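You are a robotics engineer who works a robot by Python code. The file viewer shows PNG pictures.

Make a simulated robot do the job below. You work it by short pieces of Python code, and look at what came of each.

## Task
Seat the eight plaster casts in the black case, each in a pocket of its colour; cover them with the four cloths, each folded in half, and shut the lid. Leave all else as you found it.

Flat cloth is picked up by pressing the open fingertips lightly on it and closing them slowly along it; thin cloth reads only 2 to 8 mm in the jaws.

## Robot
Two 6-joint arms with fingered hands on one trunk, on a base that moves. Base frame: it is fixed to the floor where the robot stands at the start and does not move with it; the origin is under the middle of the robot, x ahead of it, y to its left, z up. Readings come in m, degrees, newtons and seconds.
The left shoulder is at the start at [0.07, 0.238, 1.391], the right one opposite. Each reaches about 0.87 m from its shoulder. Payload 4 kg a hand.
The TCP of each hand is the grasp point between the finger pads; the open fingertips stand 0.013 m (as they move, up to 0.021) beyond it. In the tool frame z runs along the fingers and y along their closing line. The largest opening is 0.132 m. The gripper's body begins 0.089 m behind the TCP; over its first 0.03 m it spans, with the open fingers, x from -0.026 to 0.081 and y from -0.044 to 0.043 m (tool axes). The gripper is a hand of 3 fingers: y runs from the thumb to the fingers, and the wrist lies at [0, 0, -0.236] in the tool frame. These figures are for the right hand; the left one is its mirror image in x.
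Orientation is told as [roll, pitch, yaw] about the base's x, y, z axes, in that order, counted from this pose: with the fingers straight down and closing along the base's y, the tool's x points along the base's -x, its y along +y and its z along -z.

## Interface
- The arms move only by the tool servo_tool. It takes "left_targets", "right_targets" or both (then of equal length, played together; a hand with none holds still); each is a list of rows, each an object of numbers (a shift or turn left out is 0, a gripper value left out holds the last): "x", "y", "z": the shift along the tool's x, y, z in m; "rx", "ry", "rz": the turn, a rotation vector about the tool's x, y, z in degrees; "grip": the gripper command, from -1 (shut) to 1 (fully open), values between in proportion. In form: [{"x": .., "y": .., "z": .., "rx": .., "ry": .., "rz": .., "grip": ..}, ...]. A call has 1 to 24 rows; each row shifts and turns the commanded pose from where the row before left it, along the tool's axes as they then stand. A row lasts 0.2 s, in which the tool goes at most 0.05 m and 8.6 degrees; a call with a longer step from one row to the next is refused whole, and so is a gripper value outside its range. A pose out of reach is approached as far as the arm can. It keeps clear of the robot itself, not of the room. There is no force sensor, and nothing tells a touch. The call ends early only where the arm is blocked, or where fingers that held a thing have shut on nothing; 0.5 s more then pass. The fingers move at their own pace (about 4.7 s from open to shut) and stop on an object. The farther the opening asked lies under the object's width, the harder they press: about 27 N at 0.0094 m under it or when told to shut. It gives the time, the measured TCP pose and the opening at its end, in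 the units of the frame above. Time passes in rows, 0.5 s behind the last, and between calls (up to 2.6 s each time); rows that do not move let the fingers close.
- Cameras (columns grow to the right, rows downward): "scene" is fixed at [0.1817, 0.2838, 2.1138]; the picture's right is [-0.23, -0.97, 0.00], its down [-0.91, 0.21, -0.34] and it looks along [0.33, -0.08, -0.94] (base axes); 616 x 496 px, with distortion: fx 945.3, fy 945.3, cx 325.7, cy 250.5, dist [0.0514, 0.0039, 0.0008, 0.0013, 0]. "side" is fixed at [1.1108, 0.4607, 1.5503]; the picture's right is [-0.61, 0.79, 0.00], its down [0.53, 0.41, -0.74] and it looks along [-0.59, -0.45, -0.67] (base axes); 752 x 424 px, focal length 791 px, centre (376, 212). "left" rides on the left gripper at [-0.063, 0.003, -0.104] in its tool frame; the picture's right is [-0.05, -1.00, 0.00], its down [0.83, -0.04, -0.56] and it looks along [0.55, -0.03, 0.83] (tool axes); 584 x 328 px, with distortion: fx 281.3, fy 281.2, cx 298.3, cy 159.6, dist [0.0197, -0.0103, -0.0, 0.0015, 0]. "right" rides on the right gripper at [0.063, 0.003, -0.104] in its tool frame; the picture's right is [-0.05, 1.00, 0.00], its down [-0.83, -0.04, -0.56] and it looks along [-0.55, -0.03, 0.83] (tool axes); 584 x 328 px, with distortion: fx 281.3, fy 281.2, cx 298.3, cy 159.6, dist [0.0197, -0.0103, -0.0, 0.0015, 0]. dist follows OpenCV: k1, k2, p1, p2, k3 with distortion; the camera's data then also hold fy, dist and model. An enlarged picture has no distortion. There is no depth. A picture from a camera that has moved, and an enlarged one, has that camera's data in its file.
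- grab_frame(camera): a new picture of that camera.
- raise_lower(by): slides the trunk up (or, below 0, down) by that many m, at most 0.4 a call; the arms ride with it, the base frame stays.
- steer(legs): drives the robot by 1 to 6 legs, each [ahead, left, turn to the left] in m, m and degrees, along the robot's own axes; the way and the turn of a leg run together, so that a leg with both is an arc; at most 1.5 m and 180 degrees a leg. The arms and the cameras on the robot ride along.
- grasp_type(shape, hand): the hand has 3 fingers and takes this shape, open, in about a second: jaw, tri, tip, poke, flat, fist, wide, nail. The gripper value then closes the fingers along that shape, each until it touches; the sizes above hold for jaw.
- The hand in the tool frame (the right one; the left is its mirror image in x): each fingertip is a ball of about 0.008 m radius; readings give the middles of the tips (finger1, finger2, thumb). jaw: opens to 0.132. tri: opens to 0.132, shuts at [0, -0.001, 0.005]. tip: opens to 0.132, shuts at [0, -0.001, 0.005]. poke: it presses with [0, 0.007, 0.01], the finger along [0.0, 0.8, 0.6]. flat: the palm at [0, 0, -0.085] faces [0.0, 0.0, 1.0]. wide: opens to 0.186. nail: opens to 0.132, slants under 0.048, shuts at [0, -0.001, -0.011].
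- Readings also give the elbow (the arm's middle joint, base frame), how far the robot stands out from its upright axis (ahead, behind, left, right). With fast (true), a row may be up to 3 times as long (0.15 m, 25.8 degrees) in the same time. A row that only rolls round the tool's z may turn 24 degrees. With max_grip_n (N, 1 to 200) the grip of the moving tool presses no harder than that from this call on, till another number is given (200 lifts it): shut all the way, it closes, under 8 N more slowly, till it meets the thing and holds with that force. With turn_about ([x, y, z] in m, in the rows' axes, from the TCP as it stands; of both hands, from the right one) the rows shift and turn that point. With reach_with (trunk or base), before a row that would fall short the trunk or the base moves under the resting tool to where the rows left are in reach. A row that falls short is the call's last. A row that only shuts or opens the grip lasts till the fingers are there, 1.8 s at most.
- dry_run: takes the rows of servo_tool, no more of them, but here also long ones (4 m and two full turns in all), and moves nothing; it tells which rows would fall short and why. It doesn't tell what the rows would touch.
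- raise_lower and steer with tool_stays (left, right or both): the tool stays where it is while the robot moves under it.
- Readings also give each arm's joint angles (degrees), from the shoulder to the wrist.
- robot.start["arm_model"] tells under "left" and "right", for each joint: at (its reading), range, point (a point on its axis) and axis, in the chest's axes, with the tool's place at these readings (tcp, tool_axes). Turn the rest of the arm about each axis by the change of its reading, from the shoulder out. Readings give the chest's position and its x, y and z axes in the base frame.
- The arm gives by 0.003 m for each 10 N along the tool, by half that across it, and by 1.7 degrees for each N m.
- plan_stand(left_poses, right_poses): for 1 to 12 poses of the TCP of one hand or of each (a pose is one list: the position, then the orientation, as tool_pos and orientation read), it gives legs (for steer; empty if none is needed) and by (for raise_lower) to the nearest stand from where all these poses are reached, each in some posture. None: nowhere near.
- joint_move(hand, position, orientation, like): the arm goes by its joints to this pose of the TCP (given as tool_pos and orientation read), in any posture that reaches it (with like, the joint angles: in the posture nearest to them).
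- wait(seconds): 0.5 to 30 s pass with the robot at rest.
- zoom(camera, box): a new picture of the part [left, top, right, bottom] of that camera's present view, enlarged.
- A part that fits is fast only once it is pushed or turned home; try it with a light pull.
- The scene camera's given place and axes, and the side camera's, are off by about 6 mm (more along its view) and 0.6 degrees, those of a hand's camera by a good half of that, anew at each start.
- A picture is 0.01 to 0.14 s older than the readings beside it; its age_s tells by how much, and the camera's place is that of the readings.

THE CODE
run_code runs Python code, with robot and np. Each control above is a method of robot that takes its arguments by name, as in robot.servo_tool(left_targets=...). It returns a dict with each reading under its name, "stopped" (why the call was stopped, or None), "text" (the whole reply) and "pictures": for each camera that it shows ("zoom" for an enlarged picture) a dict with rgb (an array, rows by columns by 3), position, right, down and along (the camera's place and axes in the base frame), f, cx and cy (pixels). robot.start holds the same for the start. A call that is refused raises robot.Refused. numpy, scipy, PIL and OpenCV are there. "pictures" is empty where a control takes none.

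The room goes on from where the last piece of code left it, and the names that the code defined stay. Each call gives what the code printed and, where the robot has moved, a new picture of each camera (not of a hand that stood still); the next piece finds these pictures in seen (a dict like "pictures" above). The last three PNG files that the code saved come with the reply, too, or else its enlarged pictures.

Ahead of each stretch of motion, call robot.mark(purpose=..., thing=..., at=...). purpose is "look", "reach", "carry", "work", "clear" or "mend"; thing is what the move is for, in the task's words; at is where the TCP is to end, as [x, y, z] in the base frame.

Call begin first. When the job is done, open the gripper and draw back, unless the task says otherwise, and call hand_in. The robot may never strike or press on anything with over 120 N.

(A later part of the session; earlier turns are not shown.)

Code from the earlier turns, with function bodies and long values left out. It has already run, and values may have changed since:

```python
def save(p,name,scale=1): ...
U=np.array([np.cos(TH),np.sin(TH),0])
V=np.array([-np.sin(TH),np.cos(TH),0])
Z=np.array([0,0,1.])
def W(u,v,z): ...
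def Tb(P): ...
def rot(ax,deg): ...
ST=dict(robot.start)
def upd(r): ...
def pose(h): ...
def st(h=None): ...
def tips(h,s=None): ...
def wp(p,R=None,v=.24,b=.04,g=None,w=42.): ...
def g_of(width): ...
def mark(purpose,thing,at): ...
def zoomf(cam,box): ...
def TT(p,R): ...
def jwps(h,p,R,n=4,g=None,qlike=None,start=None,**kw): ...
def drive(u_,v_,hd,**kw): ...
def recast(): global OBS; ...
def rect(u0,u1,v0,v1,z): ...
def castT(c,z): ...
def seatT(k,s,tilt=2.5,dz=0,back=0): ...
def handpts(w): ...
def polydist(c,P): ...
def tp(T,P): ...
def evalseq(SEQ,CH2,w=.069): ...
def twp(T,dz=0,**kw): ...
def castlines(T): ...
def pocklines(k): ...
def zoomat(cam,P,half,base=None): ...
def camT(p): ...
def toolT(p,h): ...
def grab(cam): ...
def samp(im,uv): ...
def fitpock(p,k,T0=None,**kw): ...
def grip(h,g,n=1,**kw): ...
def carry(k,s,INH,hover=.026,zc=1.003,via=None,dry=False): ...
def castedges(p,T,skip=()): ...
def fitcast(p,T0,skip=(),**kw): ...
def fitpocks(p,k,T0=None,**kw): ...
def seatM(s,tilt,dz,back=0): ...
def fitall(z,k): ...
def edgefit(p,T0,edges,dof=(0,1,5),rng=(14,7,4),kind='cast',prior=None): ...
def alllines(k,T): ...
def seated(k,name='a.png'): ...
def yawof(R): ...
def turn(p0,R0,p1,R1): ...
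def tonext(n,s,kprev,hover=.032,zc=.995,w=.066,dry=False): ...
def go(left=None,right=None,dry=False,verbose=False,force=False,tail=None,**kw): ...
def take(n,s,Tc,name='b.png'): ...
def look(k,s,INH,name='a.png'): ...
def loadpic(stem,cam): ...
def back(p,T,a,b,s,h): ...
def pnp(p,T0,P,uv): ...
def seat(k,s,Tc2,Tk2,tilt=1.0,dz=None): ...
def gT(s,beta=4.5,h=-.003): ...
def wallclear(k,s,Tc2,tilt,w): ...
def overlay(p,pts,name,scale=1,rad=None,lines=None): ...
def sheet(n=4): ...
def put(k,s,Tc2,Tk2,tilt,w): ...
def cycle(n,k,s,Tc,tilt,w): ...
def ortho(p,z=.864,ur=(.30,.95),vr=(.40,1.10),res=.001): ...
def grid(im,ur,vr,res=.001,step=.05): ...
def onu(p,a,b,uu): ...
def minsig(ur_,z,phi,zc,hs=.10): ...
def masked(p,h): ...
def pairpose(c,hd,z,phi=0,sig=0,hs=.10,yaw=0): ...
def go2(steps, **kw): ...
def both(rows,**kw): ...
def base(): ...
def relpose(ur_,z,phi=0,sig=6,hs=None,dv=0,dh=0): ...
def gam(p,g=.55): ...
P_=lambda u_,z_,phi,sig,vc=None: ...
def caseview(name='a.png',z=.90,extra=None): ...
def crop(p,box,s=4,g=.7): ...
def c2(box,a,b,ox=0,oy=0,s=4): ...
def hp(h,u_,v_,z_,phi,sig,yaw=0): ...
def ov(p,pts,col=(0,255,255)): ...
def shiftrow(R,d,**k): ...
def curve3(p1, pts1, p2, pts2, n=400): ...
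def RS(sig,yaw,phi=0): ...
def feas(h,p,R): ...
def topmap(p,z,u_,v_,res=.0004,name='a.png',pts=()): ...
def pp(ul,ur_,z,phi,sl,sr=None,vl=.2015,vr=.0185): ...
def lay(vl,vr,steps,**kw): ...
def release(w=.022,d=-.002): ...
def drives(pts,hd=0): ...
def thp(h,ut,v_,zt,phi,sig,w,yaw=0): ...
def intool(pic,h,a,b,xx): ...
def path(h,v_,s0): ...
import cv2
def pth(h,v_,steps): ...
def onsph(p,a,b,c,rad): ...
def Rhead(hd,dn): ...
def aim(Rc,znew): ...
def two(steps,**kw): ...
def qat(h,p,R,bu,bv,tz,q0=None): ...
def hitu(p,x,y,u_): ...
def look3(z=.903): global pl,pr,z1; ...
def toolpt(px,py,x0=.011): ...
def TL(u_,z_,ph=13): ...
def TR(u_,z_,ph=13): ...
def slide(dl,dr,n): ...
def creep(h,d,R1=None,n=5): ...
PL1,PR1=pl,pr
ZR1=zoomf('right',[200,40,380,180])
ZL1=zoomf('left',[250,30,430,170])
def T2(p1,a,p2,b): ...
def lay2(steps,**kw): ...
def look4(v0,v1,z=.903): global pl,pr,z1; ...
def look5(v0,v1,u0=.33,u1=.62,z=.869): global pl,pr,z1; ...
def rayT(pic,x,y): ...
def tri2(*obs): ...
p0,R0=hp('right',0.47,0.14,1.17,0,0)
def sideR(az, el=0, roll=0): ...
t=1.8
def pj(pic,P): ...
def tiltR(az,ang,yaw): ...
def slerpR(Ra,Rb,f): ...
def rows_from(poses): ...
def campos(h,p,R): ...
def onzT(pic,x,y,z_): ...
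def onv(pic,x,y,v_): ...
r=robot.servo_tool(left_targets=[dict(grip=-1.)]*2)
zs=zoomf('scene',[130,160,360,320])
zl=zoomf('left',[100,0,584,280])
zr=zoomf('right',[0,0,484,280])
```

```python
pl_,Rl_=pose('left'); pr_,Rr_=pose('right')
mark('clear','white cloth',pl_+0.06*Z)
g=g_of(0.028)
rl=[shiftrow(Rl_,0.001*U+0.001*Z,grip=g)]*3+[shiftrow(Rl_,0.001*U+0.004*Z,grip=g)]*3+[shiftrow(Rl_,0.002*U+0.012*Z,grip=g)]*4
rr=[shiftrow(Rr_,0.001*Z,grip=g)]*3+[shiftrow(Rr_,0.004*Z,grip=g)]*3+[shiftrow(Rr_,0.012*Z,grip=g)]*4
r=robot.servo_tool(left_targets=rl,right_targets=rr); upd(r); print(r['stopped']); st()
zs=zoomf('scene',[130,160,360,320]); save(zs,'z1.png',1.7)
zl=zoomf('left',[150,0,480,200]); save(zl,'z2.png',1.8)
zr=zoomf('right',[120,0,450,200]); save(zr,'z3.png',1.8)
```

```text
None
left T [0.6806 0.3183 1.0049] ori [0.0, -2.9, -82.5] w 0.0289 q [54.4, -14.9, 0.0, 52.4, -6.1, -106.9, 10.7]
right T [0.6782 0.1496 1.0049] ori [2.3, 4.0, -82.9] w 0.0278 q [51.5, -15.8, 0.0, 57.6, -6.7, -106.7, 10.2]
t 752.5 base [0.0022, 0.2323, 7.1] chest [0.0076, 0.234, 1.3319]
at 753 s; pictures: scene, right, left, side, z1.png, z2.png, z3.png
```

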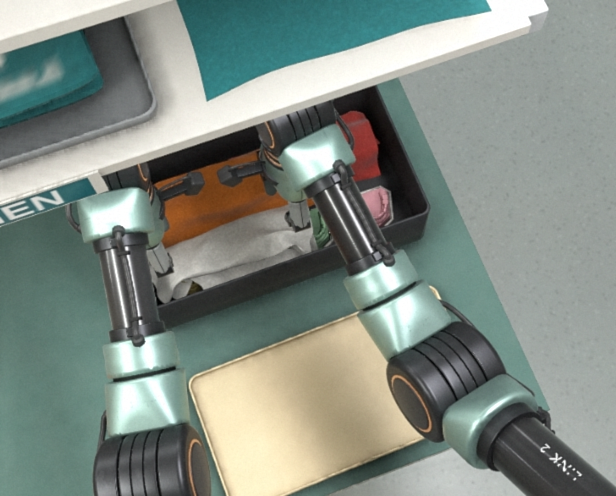

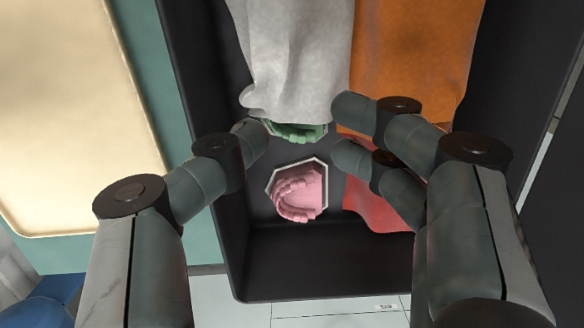

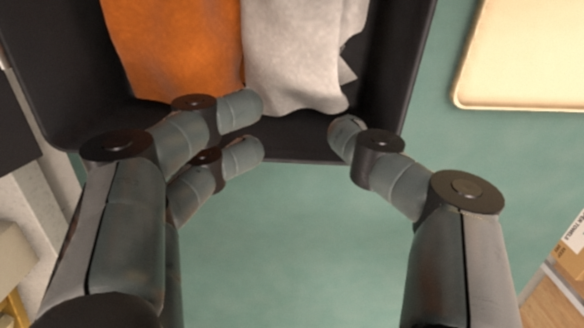

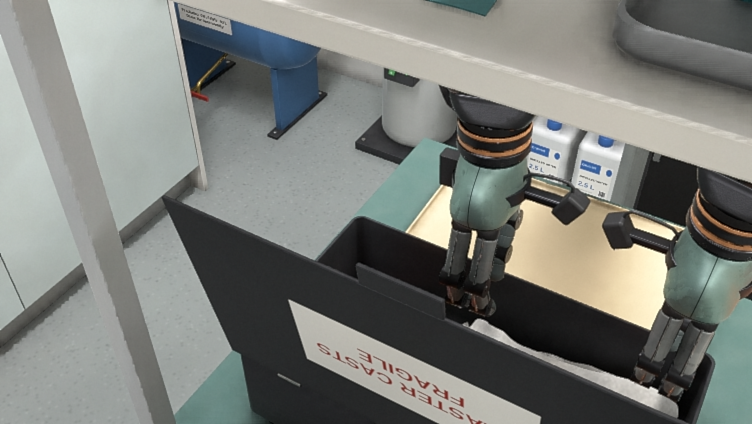

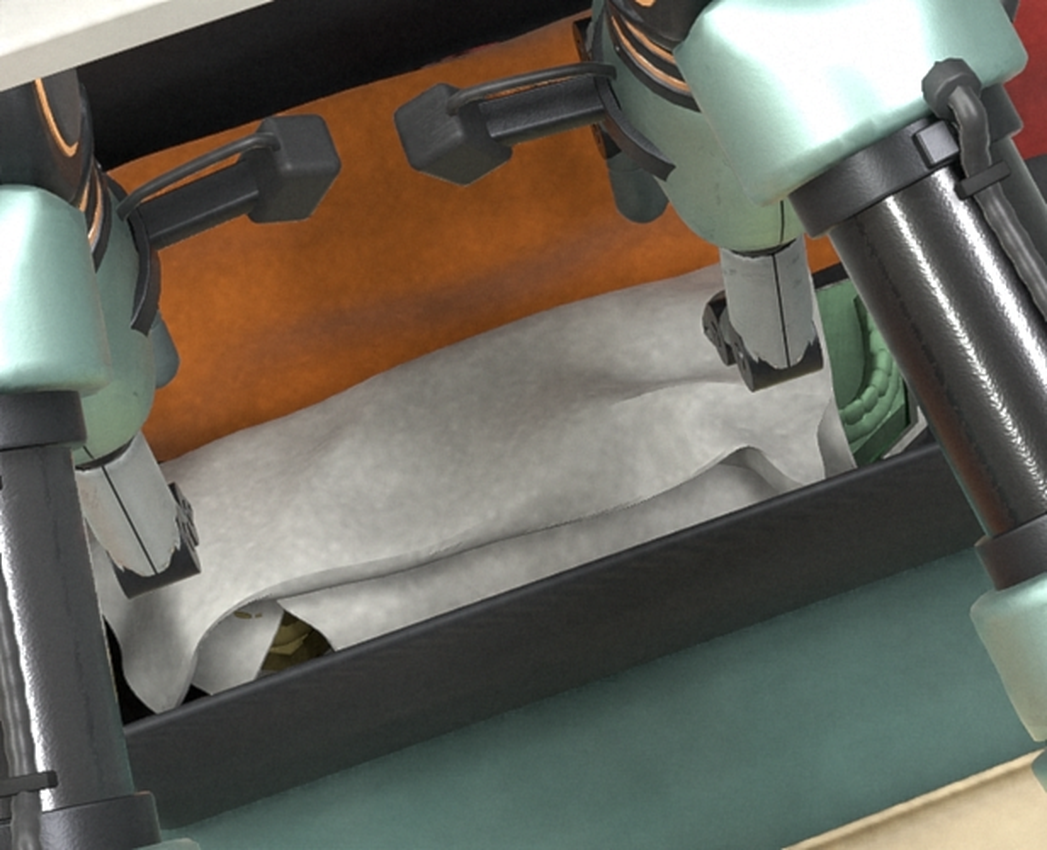

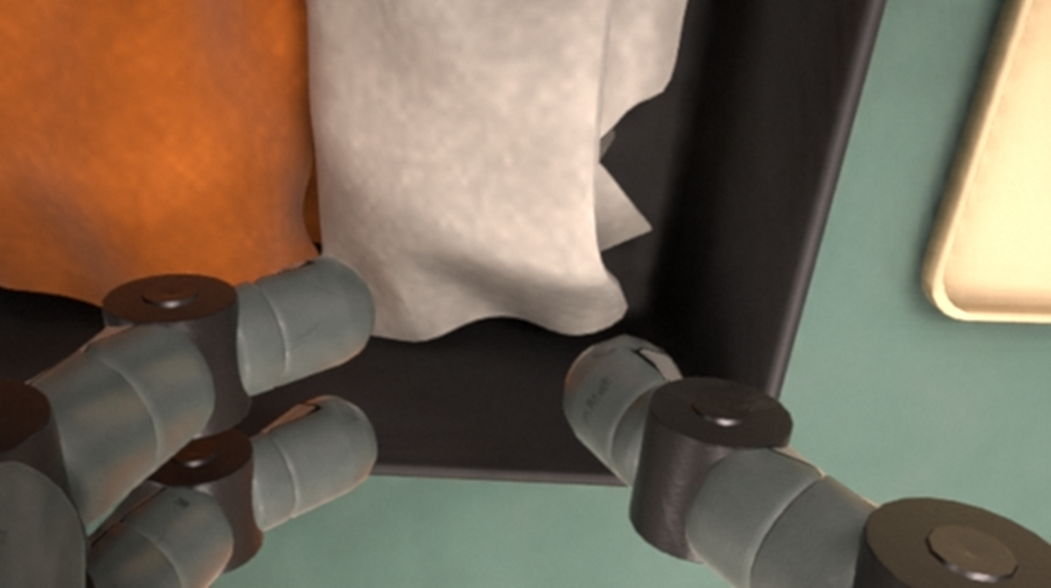

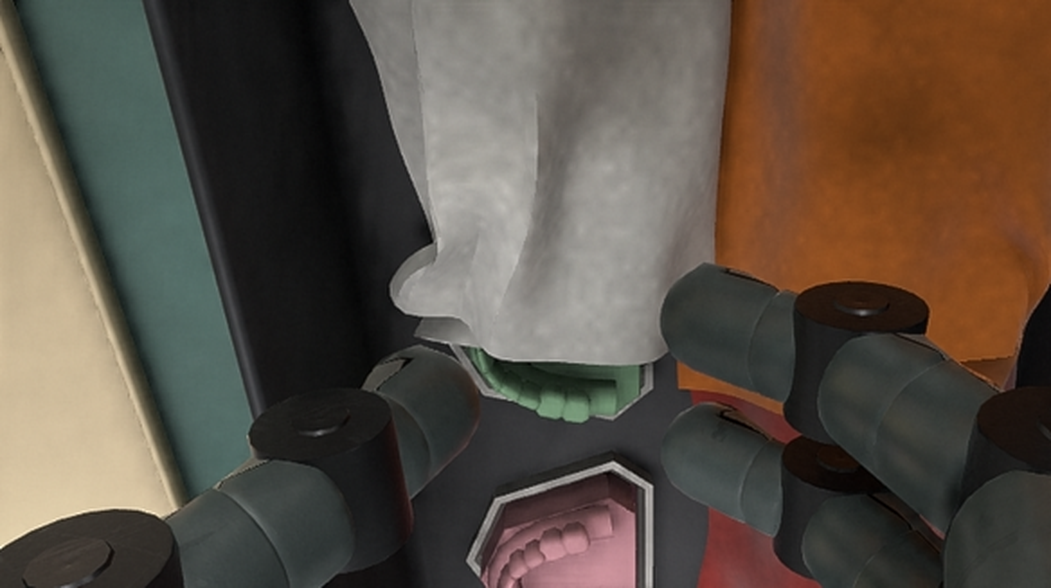

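```python
q=1.7
for nm,p,z_ in [('fold',(175,458),0.92),('fold',(330,392),0.92),('fold',(520,315),0.92),('fold',(715,270),0.92),('hem',(300,587),0.912),('hem',(520,531),0.912),('hem',(735,450),0.92),('A',(165,710),0.915),('D',(822,478),0.91)]:
    print(nm,onzT(zs,p[0]/q,p[1]/q,z_))
print('L',[onzT(zl,x/t,y/t,z_) for x,y,z_ in [(650,230,0.9),(625,308,0.915),(600,170,0.912),(308,10,0.92),(322,240,0.92),(410,340,0.92),(668,85,0.9)]])
print('R',[onzT(zr,x/t,y/t,z_) for x,y,z_ in [(415,332,0.903),(390,290,0.92),(470,340,0.91),(730,10,0.92),(715,250,0.92),(650,360,0.915),(415,10,0.912),(352,5,0.9)]])
print('fold tri',tri2((zs,330/q,392/q),(zl,309/t,40/t)), tri2((zs,600/q,293/q),(zr,722/t,130/t)))
zd=zoomf('side',[440,290,720,424]); save(zd,'z1.png',1.4)
```

```text
fold [0.7069 0.3122 0.92  ]
fold [0.7104 0.2629 0.92  ]
fold [0.7135 0.2021 0.92  ]
fold [0.7063 0.1428 0.92  ]
hem [0.6584 0.2903 0.912 ]
hem [0.6518 0.2242 0.912 ]
hem [0.6501 0.1569 0.92  ]
A [0.6355 0.3386 0.915 ]
D [0.6362 0.135  0.91  ]
L [array([0.6352, 0.3164, 0.9   ]), array([0.6418, 0.3323, 0.915 ]), array([0.6519, 0.2999, 0.912 ]), array([0.7172, 0.2699, 0.92  ]), array([0.7165, 0.3174, 0.92  ]), array([0.6956, 0.3416, 0.92  ]), array([0.6364, 0.2822, 0.9   ])]
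R [array([0.6377, 0.1257, 0.903 ]), array([0.6363, 0.1429, 0.92  ]), array([0.6531, 0.1251, 0.91  ]), array([0.7166, 0.1981, 0.92  ]), array([0.7152, 0.1477, 0.92  ]), array([0.7001, 0.1183, 0.915 ]), array([0.6499, 0.2016, 0.912 ]), array([0.6342, 0.2033, 0.9   ])]
fold tri (array([0.7167, 0.2695, 0.9107]), [7.0, 7.0]) (array([0.7176, 0.1747, 0.9077]), [2.0, 2.0])
at 753 s; pictures: z1.png
```

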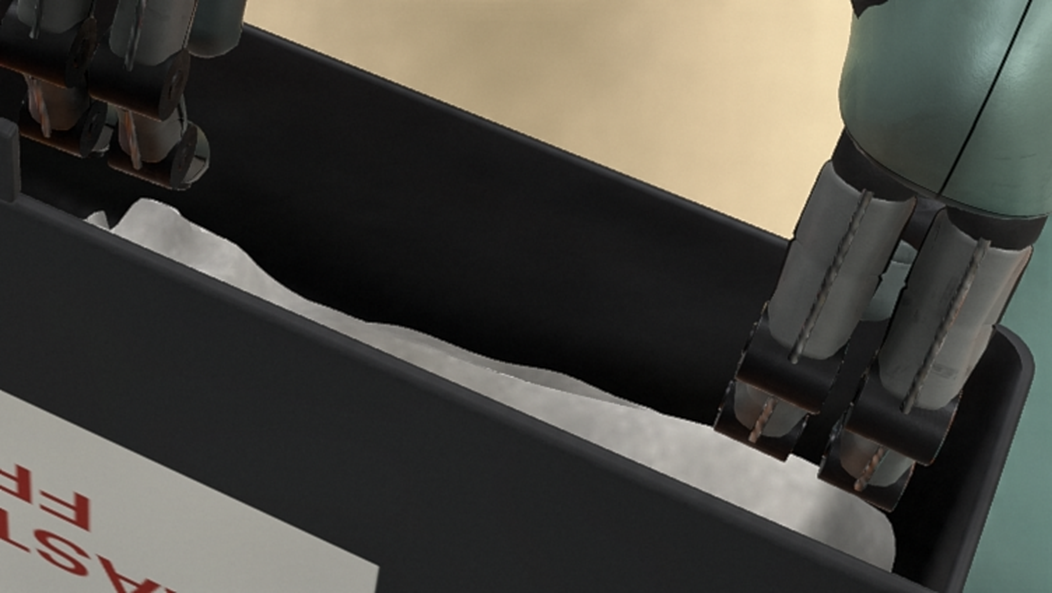

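```python
import os,time,glob
print(os.getcwd())
fs=sorted(glob.glob('*.png'),key=os.path.getmtime)
print([(f,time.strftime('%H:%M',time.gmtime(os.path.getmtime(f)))) for f in fs])
pics={k:v for k,v in globals().items() if isinstance(v,dict) and 'rgb' in v}
print({k:(np.round(Tb(np.array(v['position'])),2).tolist(),v['rgb'].shape[:2]) for k,v in pics.items()})
```

```text
/workdir/runs/start0
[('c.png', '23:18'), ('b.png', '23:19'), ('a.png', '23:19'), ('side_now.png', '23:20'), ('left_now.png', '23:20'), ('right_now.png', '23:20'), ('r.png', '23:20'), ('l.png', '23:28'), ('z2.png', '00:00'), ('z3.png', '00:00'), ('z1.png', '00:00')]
{'z1': ([0.21, 0.26, 2.11], (500, 616)), 'z2': ([0.21, 0.26, 2.11], (500, 616)), 'z3': ([0.21, 0.26, 2.11], (500, 616)), 'z': ([1.16, 0.31, 1.55], (424, 752)), 'sc': ([0.21, 0.26, 2.11], (496, 616)), 'sd': ([1.16, 0.31, 1.55], (424, 752)), 'L0': ([0.56, 0.38, 1.29], (328, 584)), 'z4': ([0.22, 0.26, 2.11], (500, 616)), 'z5': ([0.22, 0.26, 2.11], (500, 616)), 'z6': ([0.54, -0.15, 1.19], (327, 584)), 'z7': ([1.16, 0.32, 1.55], (424, 752)), 'z8': ([0.22, 0.26, 2.11], (500, 616)), 'z9': ([1.16, 0.32, 1.55], (424, 752)), 'za': ([0.69, 0.15, 1.07], (327, 584)), 'zb': ([0.69, 0.09, 1.07], (327, 584)), 'zc': ([1.16, 0.31, 1.55], (424, 752)), 'zA': ([0.22, 0.26, 2.11], (500, 616)), 'zB': ([1.16, 0.32, 1.55], (424, 752)), 'zC': ([0.22, 0.26, 2.11], (500, 616)), 'zD': ([0.45, 0.14, 1.1], (327, 584)), 'zE': ([0.45, 0.14, 1.1], (327, 584)), 'zF': ([0.22, 0.26, 2.11], (500, 616)), 'zG': ([0.56, 0.14, 1.18], (327, 584)), 'zH': ([0.56, 0.14, 1.18], (327, 584)), 'zI': ([0.22, 0.26, 2.11], (500, 616)), 'zJ': ([0.22, 0.26, 2.11], (500, 616)), 'zK': ([0.22, 0.26, 2.11], (500, 616)), 'zL': ([0.74, 0.14, 1.27], (327, 584)), 'zM': ([1.16, 0.31, 1.55], (424, 752)),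 'zN': ([1.16, 0.31, 1.55], (424, 752)), 'zO': ([0.22, 0.26, 2.11], (500, 616)), 'zP': ([0.22, 0.26, 2.11], (500, 616)), 'zQ': ([0.22, 0.26, 2.11], (500, 616)), 'zR': ([0.47, 0.2, 1.24], (327, 584)), 'zS': ([0.47, 0.2, 1.24], (327, 584)), 'zT': ([0.51, 0.1, 1.09], (327, 584)), 'zU': ([1.16, 0.31, 1.55], (424, 752)), 'zV': ([0.51, 0.1, 1.09], (327, 584)), 'zW': ([0.51, 0.1, 1.09], (327, 584)), 'r_': ([0.68, 0.06, 1.13], (328, 584)), 'sc6': ([0.22, 0.26, 2.11], (496, 616)), 'zX': ([0.22, 0.26, 2.11], (500, 616)), 'zY': ([0.22, 0.26, 2.11], (500, 616)), 'z2_': ([1.16, 0.31, 1.55], (424, 752)), 'zc_': ([0.71, 0.14, 1.02], (327, 584)), 'zt_': ([0.35, 0.13, 1.0], (327, 584)), 'scf': ([0.22, 0.26, 2.11], (496, 616)), 'Lf': ([0.56, 0.38, 1.29], (328, 584)), 'zs': ([0.21, 0.26, 2.11], (500, 616)), 'zs1': ([0.21, 0.26, 2.11], (500, 616)), 'zs2': ([0.21, 0.26, 2.11], (500, 616)), 'l': ([0.65, 0.17, 1.1], (328, 584)), 'L1': ([0.73, 0.16, 1.03], (328, 584)), 'zl': ([0.68, 0.26, 1.12], (327, 584)), 'zr': ([0.68, 0.2, 1.12], (327, 584)), 'L2': ([0.74, 0.15, 1.02], (328, 584)), 'ZL2': ([0.74, 0.15, 1.02], (327, 584)), 'ZR2': ([0.72, 0.09, 1.03], (327, 584)), 's2': ([1.16, 0.31, 1.55], (424, 752)), 'zl0': ([0.49, 0.16, 1.12], (328, 584)), 'l0': ([0.46, 0.67, 1.11], (328, 584)), 'zsd': ([1.16, 0.31, 1.55], (424, 752)), 'z0': ([1.16, 0.31, 1.55], (424, 752)), 'zr2': ([0.47, 0.06, 1.04], (327, 584)), 'zq': ([0.46, 0.06, 1.06], (327, 584)), 'PL0': ([0.61, 0.21, 1.02], (328, 584)), 'PR0': ([0.65, 0.08, 1.03], (328, 584)), 'ZL0': ([0.61, 0.21, 1.02], (327, 584)), 'ZR0': ([0.65, 0.08, 1.03], (327, 584)), 'PL1': ([0.75, 0.14, 1.09], (328, 584)), 'PR1': ([0.75, 0.08, 1.09], (328, 584)), 'ZR1': ([0.75, 0.08, 1.09], (327, 584)), 'ZL1': ([0.75, 0.14, 1.09], (327, 584)), 'zd': ([1.16, 0.31, 1.55], (424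, 752)), 'zd2': ([1.16, 0.31, 1.55], (424, 752)), 'ps_': ([0.21, 0.26, 2.11], (496, 616)), 'zs3': ([0.21, 0.26, 2.11], (500, 616)), 'zl3': ([0.41, 0.35, 1.14], (327, 584)), 'zl2': ([0.66, 0.27, 1.09], (327, 584))}
at 753 s; pictures: none, as the robot has not moved
```

```python
save(PL1,'z1.png',1.8); save(ZL1,'z2.png',1.8); save(ZR1,'z3.png',1.8)
```

```text
at 753 s; pictures: z1.png, z2.png, z3.png
```

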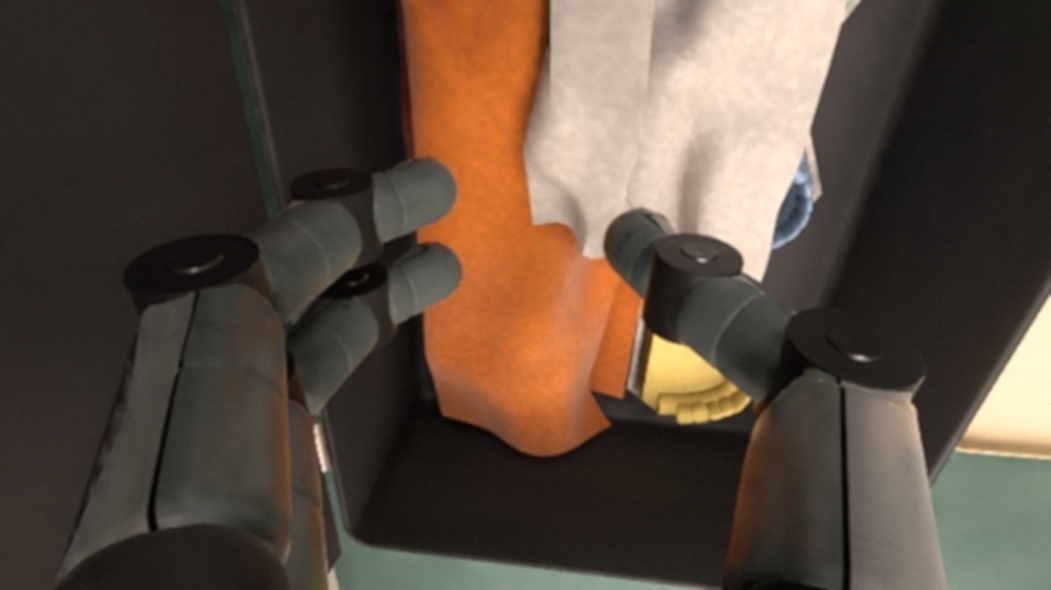

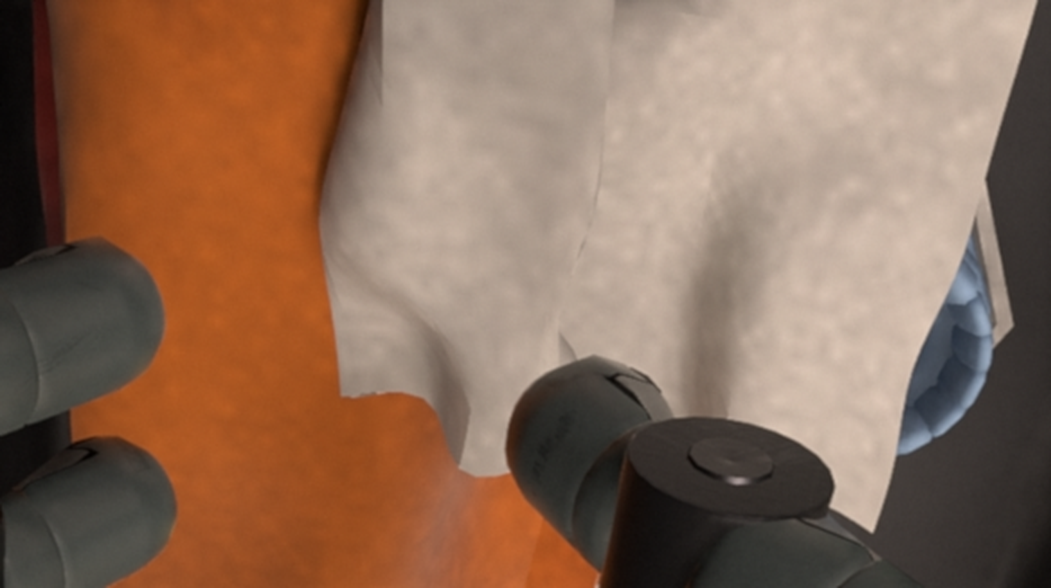

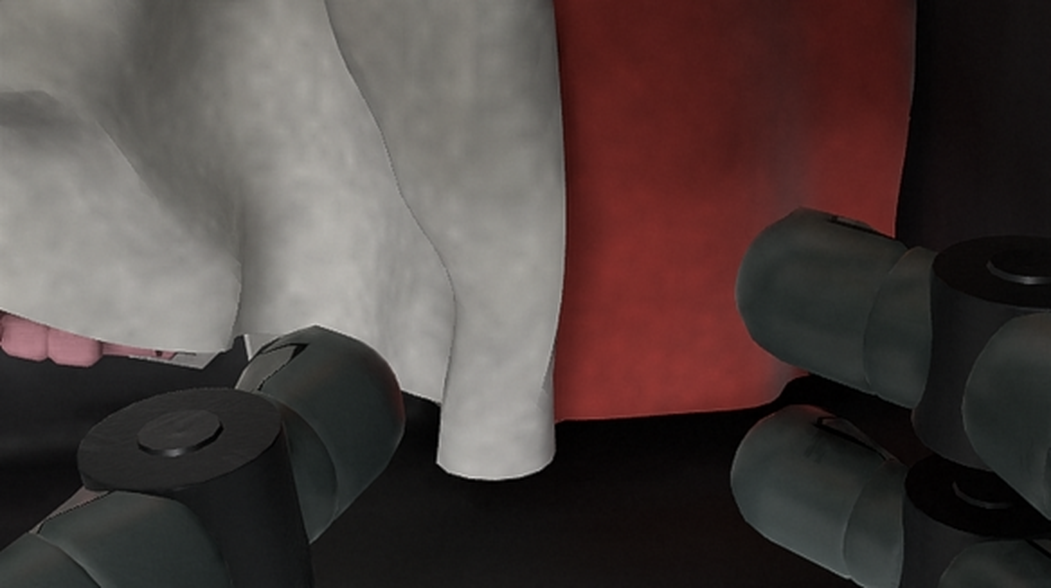

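```python
names=['za','zb','zL','r_','sc6','zX','zY','z2_','zc_','scf','Lf','zs1','l','L1','L2','ZL2','ZR2','PL0','PR0','zl0']
tiles=[]
for n_ in names:
    im=cv2.resize(np.ascontiguousarray(globals()[n_]['rgb']),(320,200)); cv2.putText(im,n_,(5,20),cv2.FONT_HERSHEY_SIMPLEX,0.7,(255,255,0),2); tiles.append(im)
sheet=np.vstack([np.hstack(tiles[i:i+4]) for i in range(0,20,4)])
from PIL import Image
Image.fromarray(sheet).save('z1.png')
```

```text
at 753 s; pictures: z1.png
```

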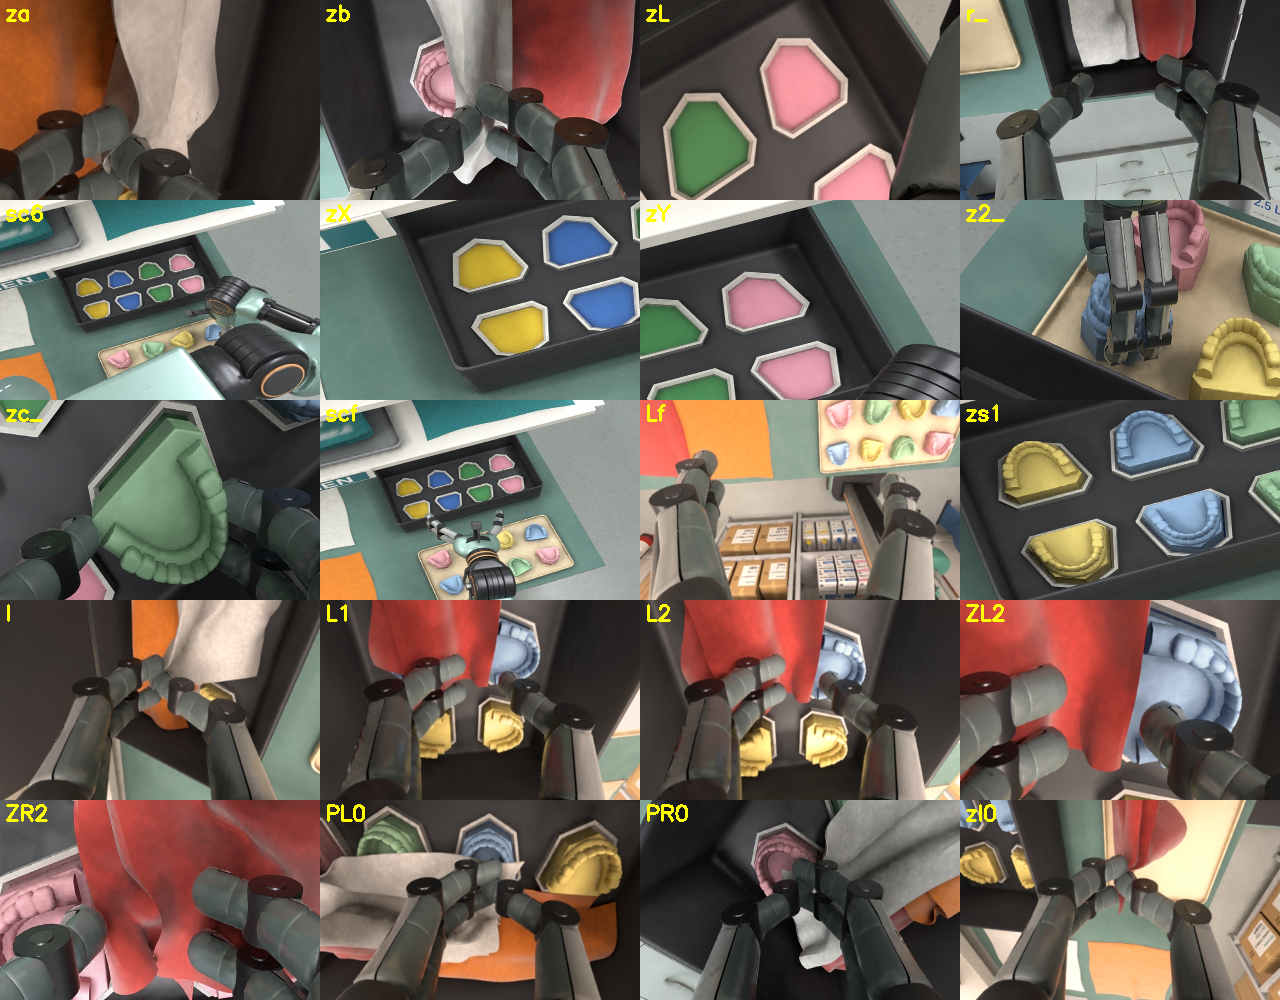

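```python
mark('mend','red cloth',W(0.727,0.085,1.005))
drive(0.082,0.165,0); st()
zr=zoomf('right',[220,30,480,210]); save(zr,'z3.png',1.8)
zs=zoomf('scene',[280,90,420,230]); save(zs,'z1.png',1.5)
```

```text
leg [0.0508, -0.0651, 0.1] now [0.0841 0.1617] 0.2 t 754.2
left T [0.733  0.2535 1.0053] ori [-0.1, -2.8, -82.4] w 0.0289 q [54.3, -15.0, 0.0, 52.9, -6.2, -107.2, 10.6]
right T [0.7318 0.0853 1.0037] ori [2.0, 4.1, -82.7] w 0.0278 q [51.8, -15.8, 0.0, 57.0, -6.5, -106.6, 10.2]
t 754.2 base [0.0632, 0.171, 7.4] chest [0.0689, 0.1751, 1.3318]
at 754 s; pictures: scene, right, left, side, z3.png, z1.png
```

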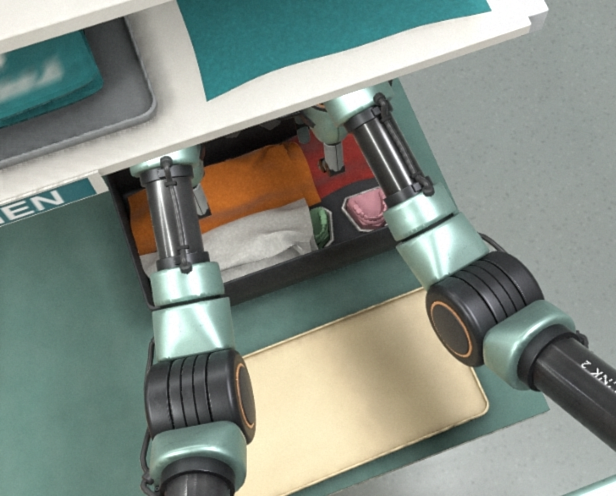

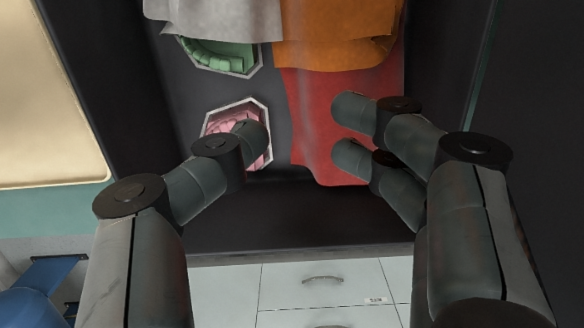

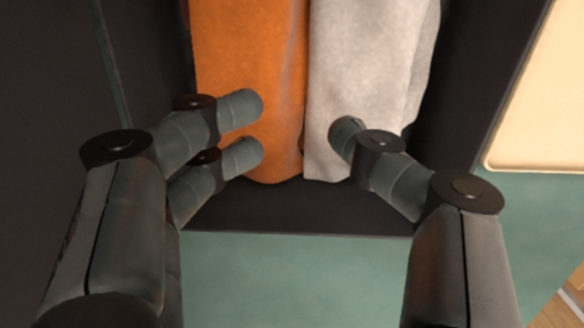

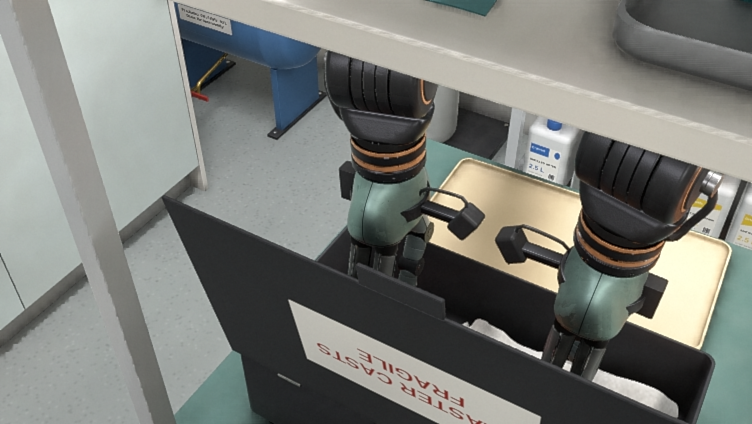

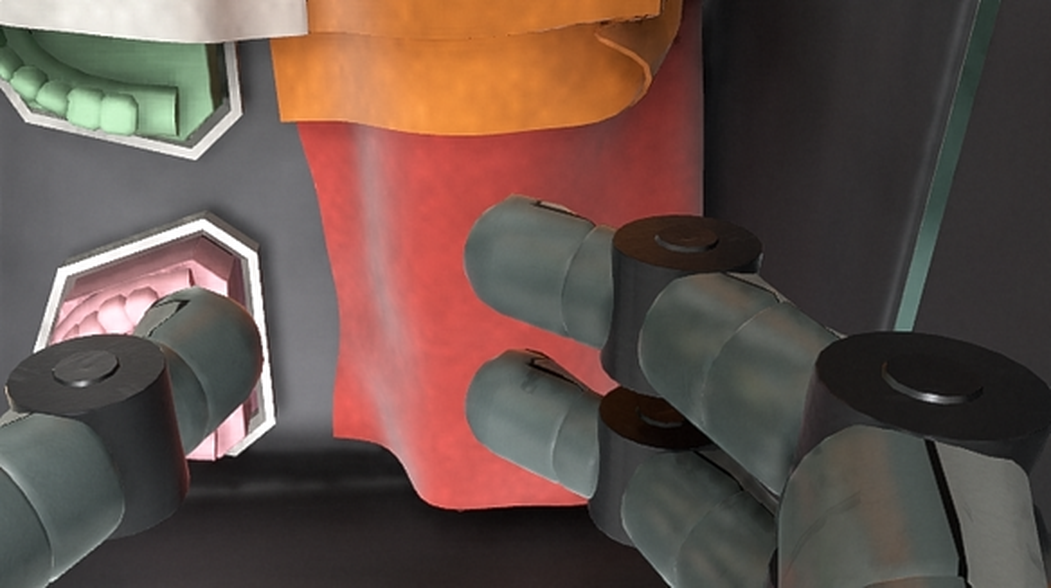

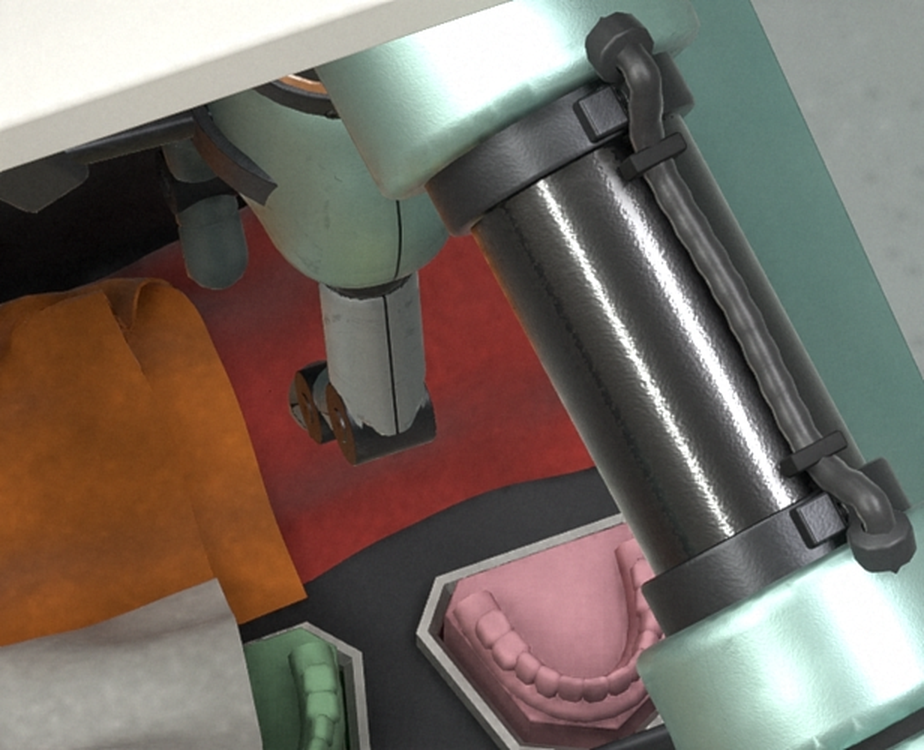

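```python
zrA=zr
mark('reach','red cloth',W(0.765,0.035,0.975))
go(left=[wp(*hp('left',0.778,0.300,0.965,14,3),v=.06,g=-1.)],right=[wp(*hp('right',0.762,0.035,0.975,22,3),v=.06,g=g_of(0.075))])
zr=zoomf('right',[170,0,470,220]); save(zr,'z3.png',1.8)
zl=zoomf('left',[150,0,480,220]); save(zl,'z2.png',1.8)
```

```text
left 7 rows; ik err 0.0000 margin 9 q2min -14 q4min 52 |q6|min 90 step 3 shelf 0.119 end [ 48. -10.   0.  57.  -5. -90.   5.]
right 7 rows; ik err 0.0000 margin 8 q2min -15 q4min 58 |q6|min 90 step 4 shelf 0.119 end [ 38. -13.   0.  74.  -9. -90.   3.]
left at [0.7767 0.3007 0.9655] err mm [-1.3  0.7  0.5] w 0.0 t 756.7
right at [0.7608 0.0358 0.9762] err mm [-1.2  0.8  1.2] w 0.0751 t 756.7
at 757 s; pictures: scene, right, left, side, z3.png, z2.png
```

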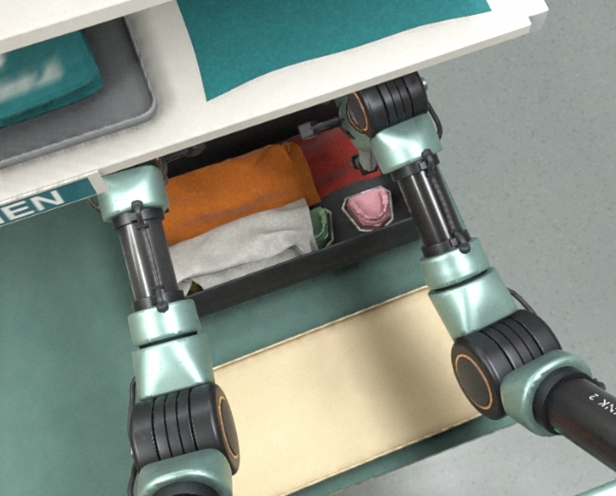

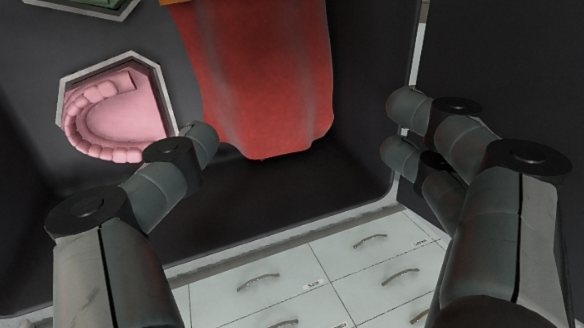

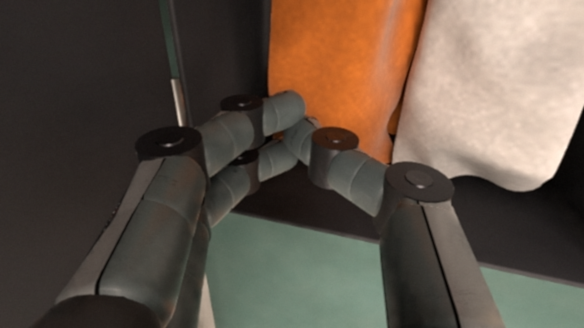

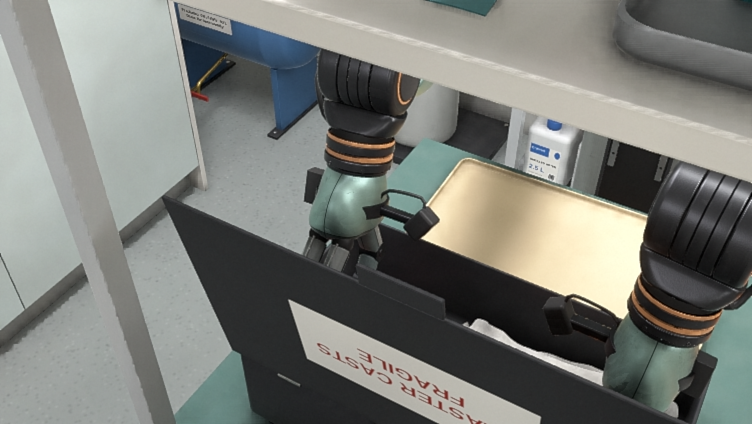

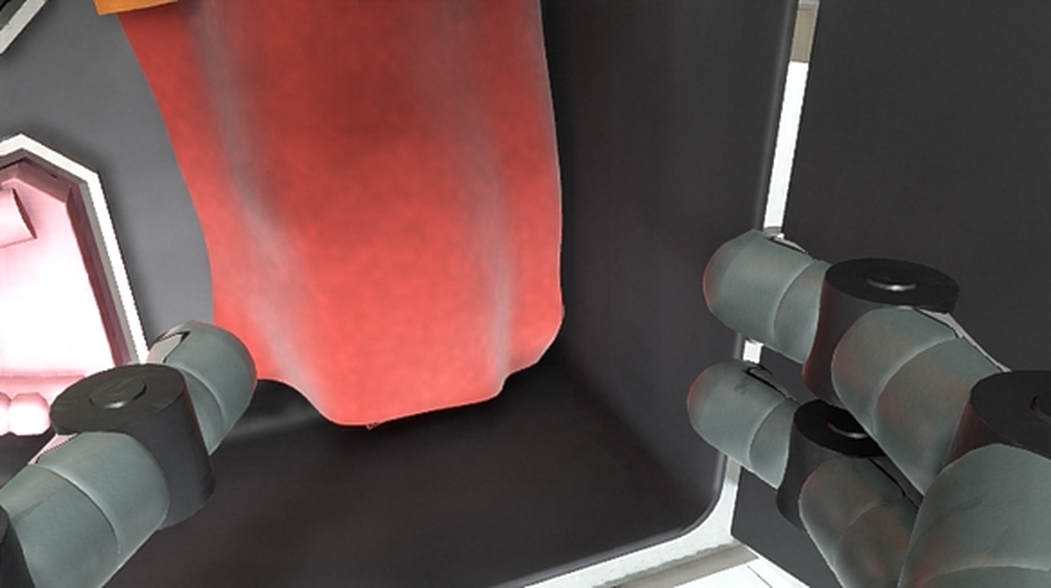

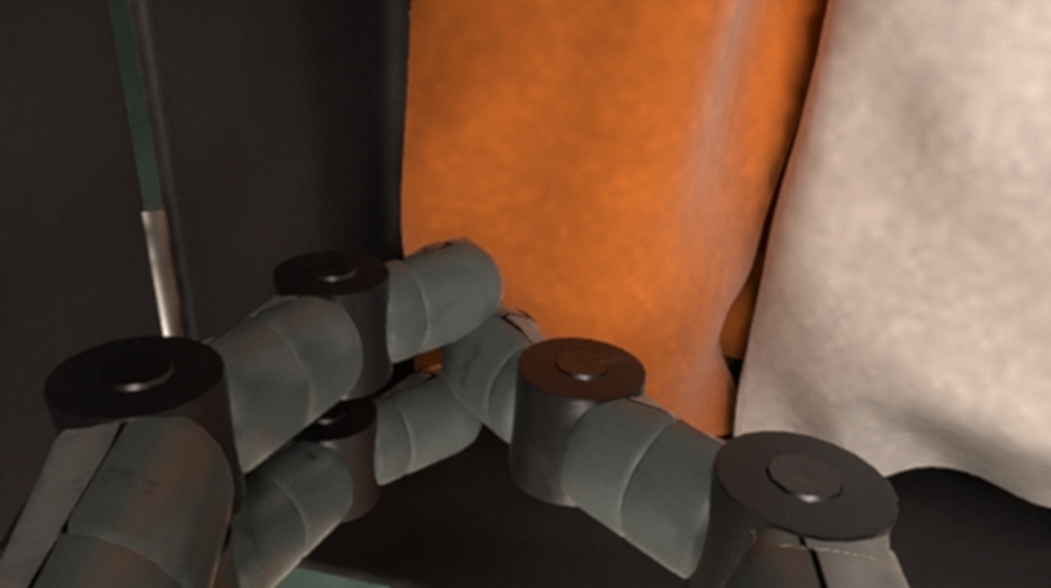

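```python
print('shoulder',tri2((zr,335/t,423/t),(zrA,435/t,507/t)))
for v_ in (-0.002,-0.008,-0.014):
    print(v_,[onv(zr,x/t,y/t,v_).tolist() for x,y in [(260,380),(290,385),(335,423),(372,428),(495,398),(508,376),(540,358),(563,318)]])
for z_ in (0.88,0.89,0.90):
    print(z_,[onzT(zr,x/t,y/t,z_).tolist() for x,y in [(562,220),(550,100),(540,5)]], [onzT(zrA,x/t,y/t,z_).tolist() for x,y in [(703,200),(702,60)]])
print([onzT(zr,x/t,y/t,0.903).tolist() for x,y in [(500,340),(490,200),(460,60),(290,370),(245,190),(215,40)]])
```

```text
shoulder (array([ 0.7482, -0.0103,  0.9044]), [1.3, 1.3])
-0.002 [[0.7314, -0.002, 0.8849], [0.7385, -0.002, 0.8918], [0.7451, -0.002, 0.9176], [0.7528, -0.002, 0.924], [0.7856, -0.002, 0.9235], [0.7936, -0.002, 0.9138], [0.8062, -0.002, 0.9078], [0.8252, -0.002, 0.8855]]
-0.008 [[0.7321, -0.008, 0.8724], [0.7397, -0.008, 0.8797], [0.7466, -0.008, 0.9071], [0.7548, -0.008, 0.914], [0.7898, -0.008, 0.9135], [0.7983, -0.008, 0.9031], [0.8117, -0.008, 0.8967], [0.8319, -0.008, 0.873]]
-0.014 [[0.7328, -0.014, 0.8599], [0.7408, -0.014, 0.8676], [0.7482, -0.014, 0.8967], [0.7569, -0.014, 0.9039], [0.7939, -0.014, 0.9034], [0.803, -0.014, 0.8924], [0.8171, -0.014, 0.8857], [0.8386, -0.014, 0.8606]]
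0.88 [[0.8272, 0.0271, 0.88], [0.8229, 0.0608, 0.88], [0.8198, 0.0838, 0.88]] [[0.8229, 0.0648, 0.88], [0.818, 0.0997, 0.88]]
0.89 [[0.8219, 0.0303, 0.89], [0.8178, 0.0624, 0.89], [0.8149, 0.0842, 0.89]] [[0.819, 0.068, 0.89], [0.8143, 0.1014, 0.89]]
0.9 [[0.8166, 0.0335, 0.9], [0.8127, 0.0639, 0.9], [0.8099, 0.0846, 0.9]] [[0.8151, 0.0711, 0.9], [0.8106, 0.103, 0.9]]
[[0.7962, 0.0037, 0.903], [0.7945, 0.0426, 0.903], [0.7883, 0.0749, 0.903], [0.7382, 0.0077, 0.903], [0.7358, 0.0529, 0.903], [0.7357, 0.0826, 0.903]]
at 757 s; pictures: none, as the robot has not moved
```

```python
print(np.round(hp('right',0.764,0.035,0.95,0,0,90)[1].T@np.stack([U,V,Z],1),2))
RV=rot(Z,90)@R0
print(np.round(RV.T@np.stack([U,V,Z],1),2))
for bu in (0.084,0.105):
    print(bu,qat('right',W(0.764,0.0345,0.916),RV,bu,0.162,1.33),qat('right',W(0.764,0.0345,0.916),rot(V,-4)@RV,bu,0.162,1.33),qat('left',*hp('left',0.772,0.282,0.918,10,3),bu,0.162,1.33))
```

```text
[[-1. -0.  0.]
 [ 0.  1.  0.]
 [ 0.  0. -1.]]
[[-1. -0.  0.]
 [ 0.  1.  0.]
 [ 0.  0. -1.]]
0.084 (array([ 68., -10.,   0.,  12.,  -4., -80., -80.]), np.float64(0.0106)) (array([ 57., -10.,   0.,  32.,  -6., -85., -81.]), np.float64(0.0)) (array([ 51., -11.,   0.,  43.,  -5., -84.,   8.]), np.float64(0.0))
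0.105 (array([ 55., -10.,   0.,  36.,  -6., -91., -82.]), np.float64(0.0)) (array([ 49., -11.,   0.,  46.,  -8., -92., -82.]), np.float64(0.0)) (array([ 45., -12.,   0.,  54.,  -7., -89.,   7.]), np.float64(0.0))
at 757 s; pictures: none, as the robot has not moved
```

```python
RV2=rot(V,-2.5)@RV
mark('reach','red cloth',W(0.764,0.0350,0.928))
go(left=[wp(*hp('left',0.772,0.283,0.93,10,3),v=.04)],
   right=[wp(W(0.760,0.037,0.968),RV2,v=.05,g=g_of(0.039),b=.01),wp(W(0.764,0.0355,0.928),RV2,v=.04)])
print([np.round(Tb(p),4) for p in tips('right')],[np.round(Tb(p),4) for p in tips('left')])
zr=zoomf('right',[130,0,470,240]); save(zr,'z3.png',1.8)
zl=zoomf('left',[150,0,480,220]); save(zl,'z2.png',1.8)
```

```text
left 17 rows; ik err 0.0000 margin 12 q2min -11 q4min 45 |q6|min 86 step 1 shelf 0.162 end [ 51. -11.   0.  45.  -5. -86.   8.]
right 17 rows; ik err 0.0000 margin 11 q2min -12 q4min 28 |q6|min 86 step 8 shelf 0.150 end [ 60. -10.   0.  28.  -5. -86. -81.]
left at [0.7722 0.282  0.929 ] err mm [ 0.2 -1.  -1. ] w 0.0 t 760.6
right at [0.7653 0.0359 0.9279] err mm [ 1.3  0.4 -0.1] w 0.0381 t 760.6
[array([0.754 , 0.0624, 0.9219]), array([0.7783, 0.0624, 0.9234]), array([0.7661, 0.0075, 0.9243])] [array([0.7766, 0.2696, 0.9251]), array([0.778 , 0.2942, 0.9239]), array([0.7686, 0.2818, 0.9251])]
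at 761 s; pictures: scene, right, left, side, z3.png, z2.png
```

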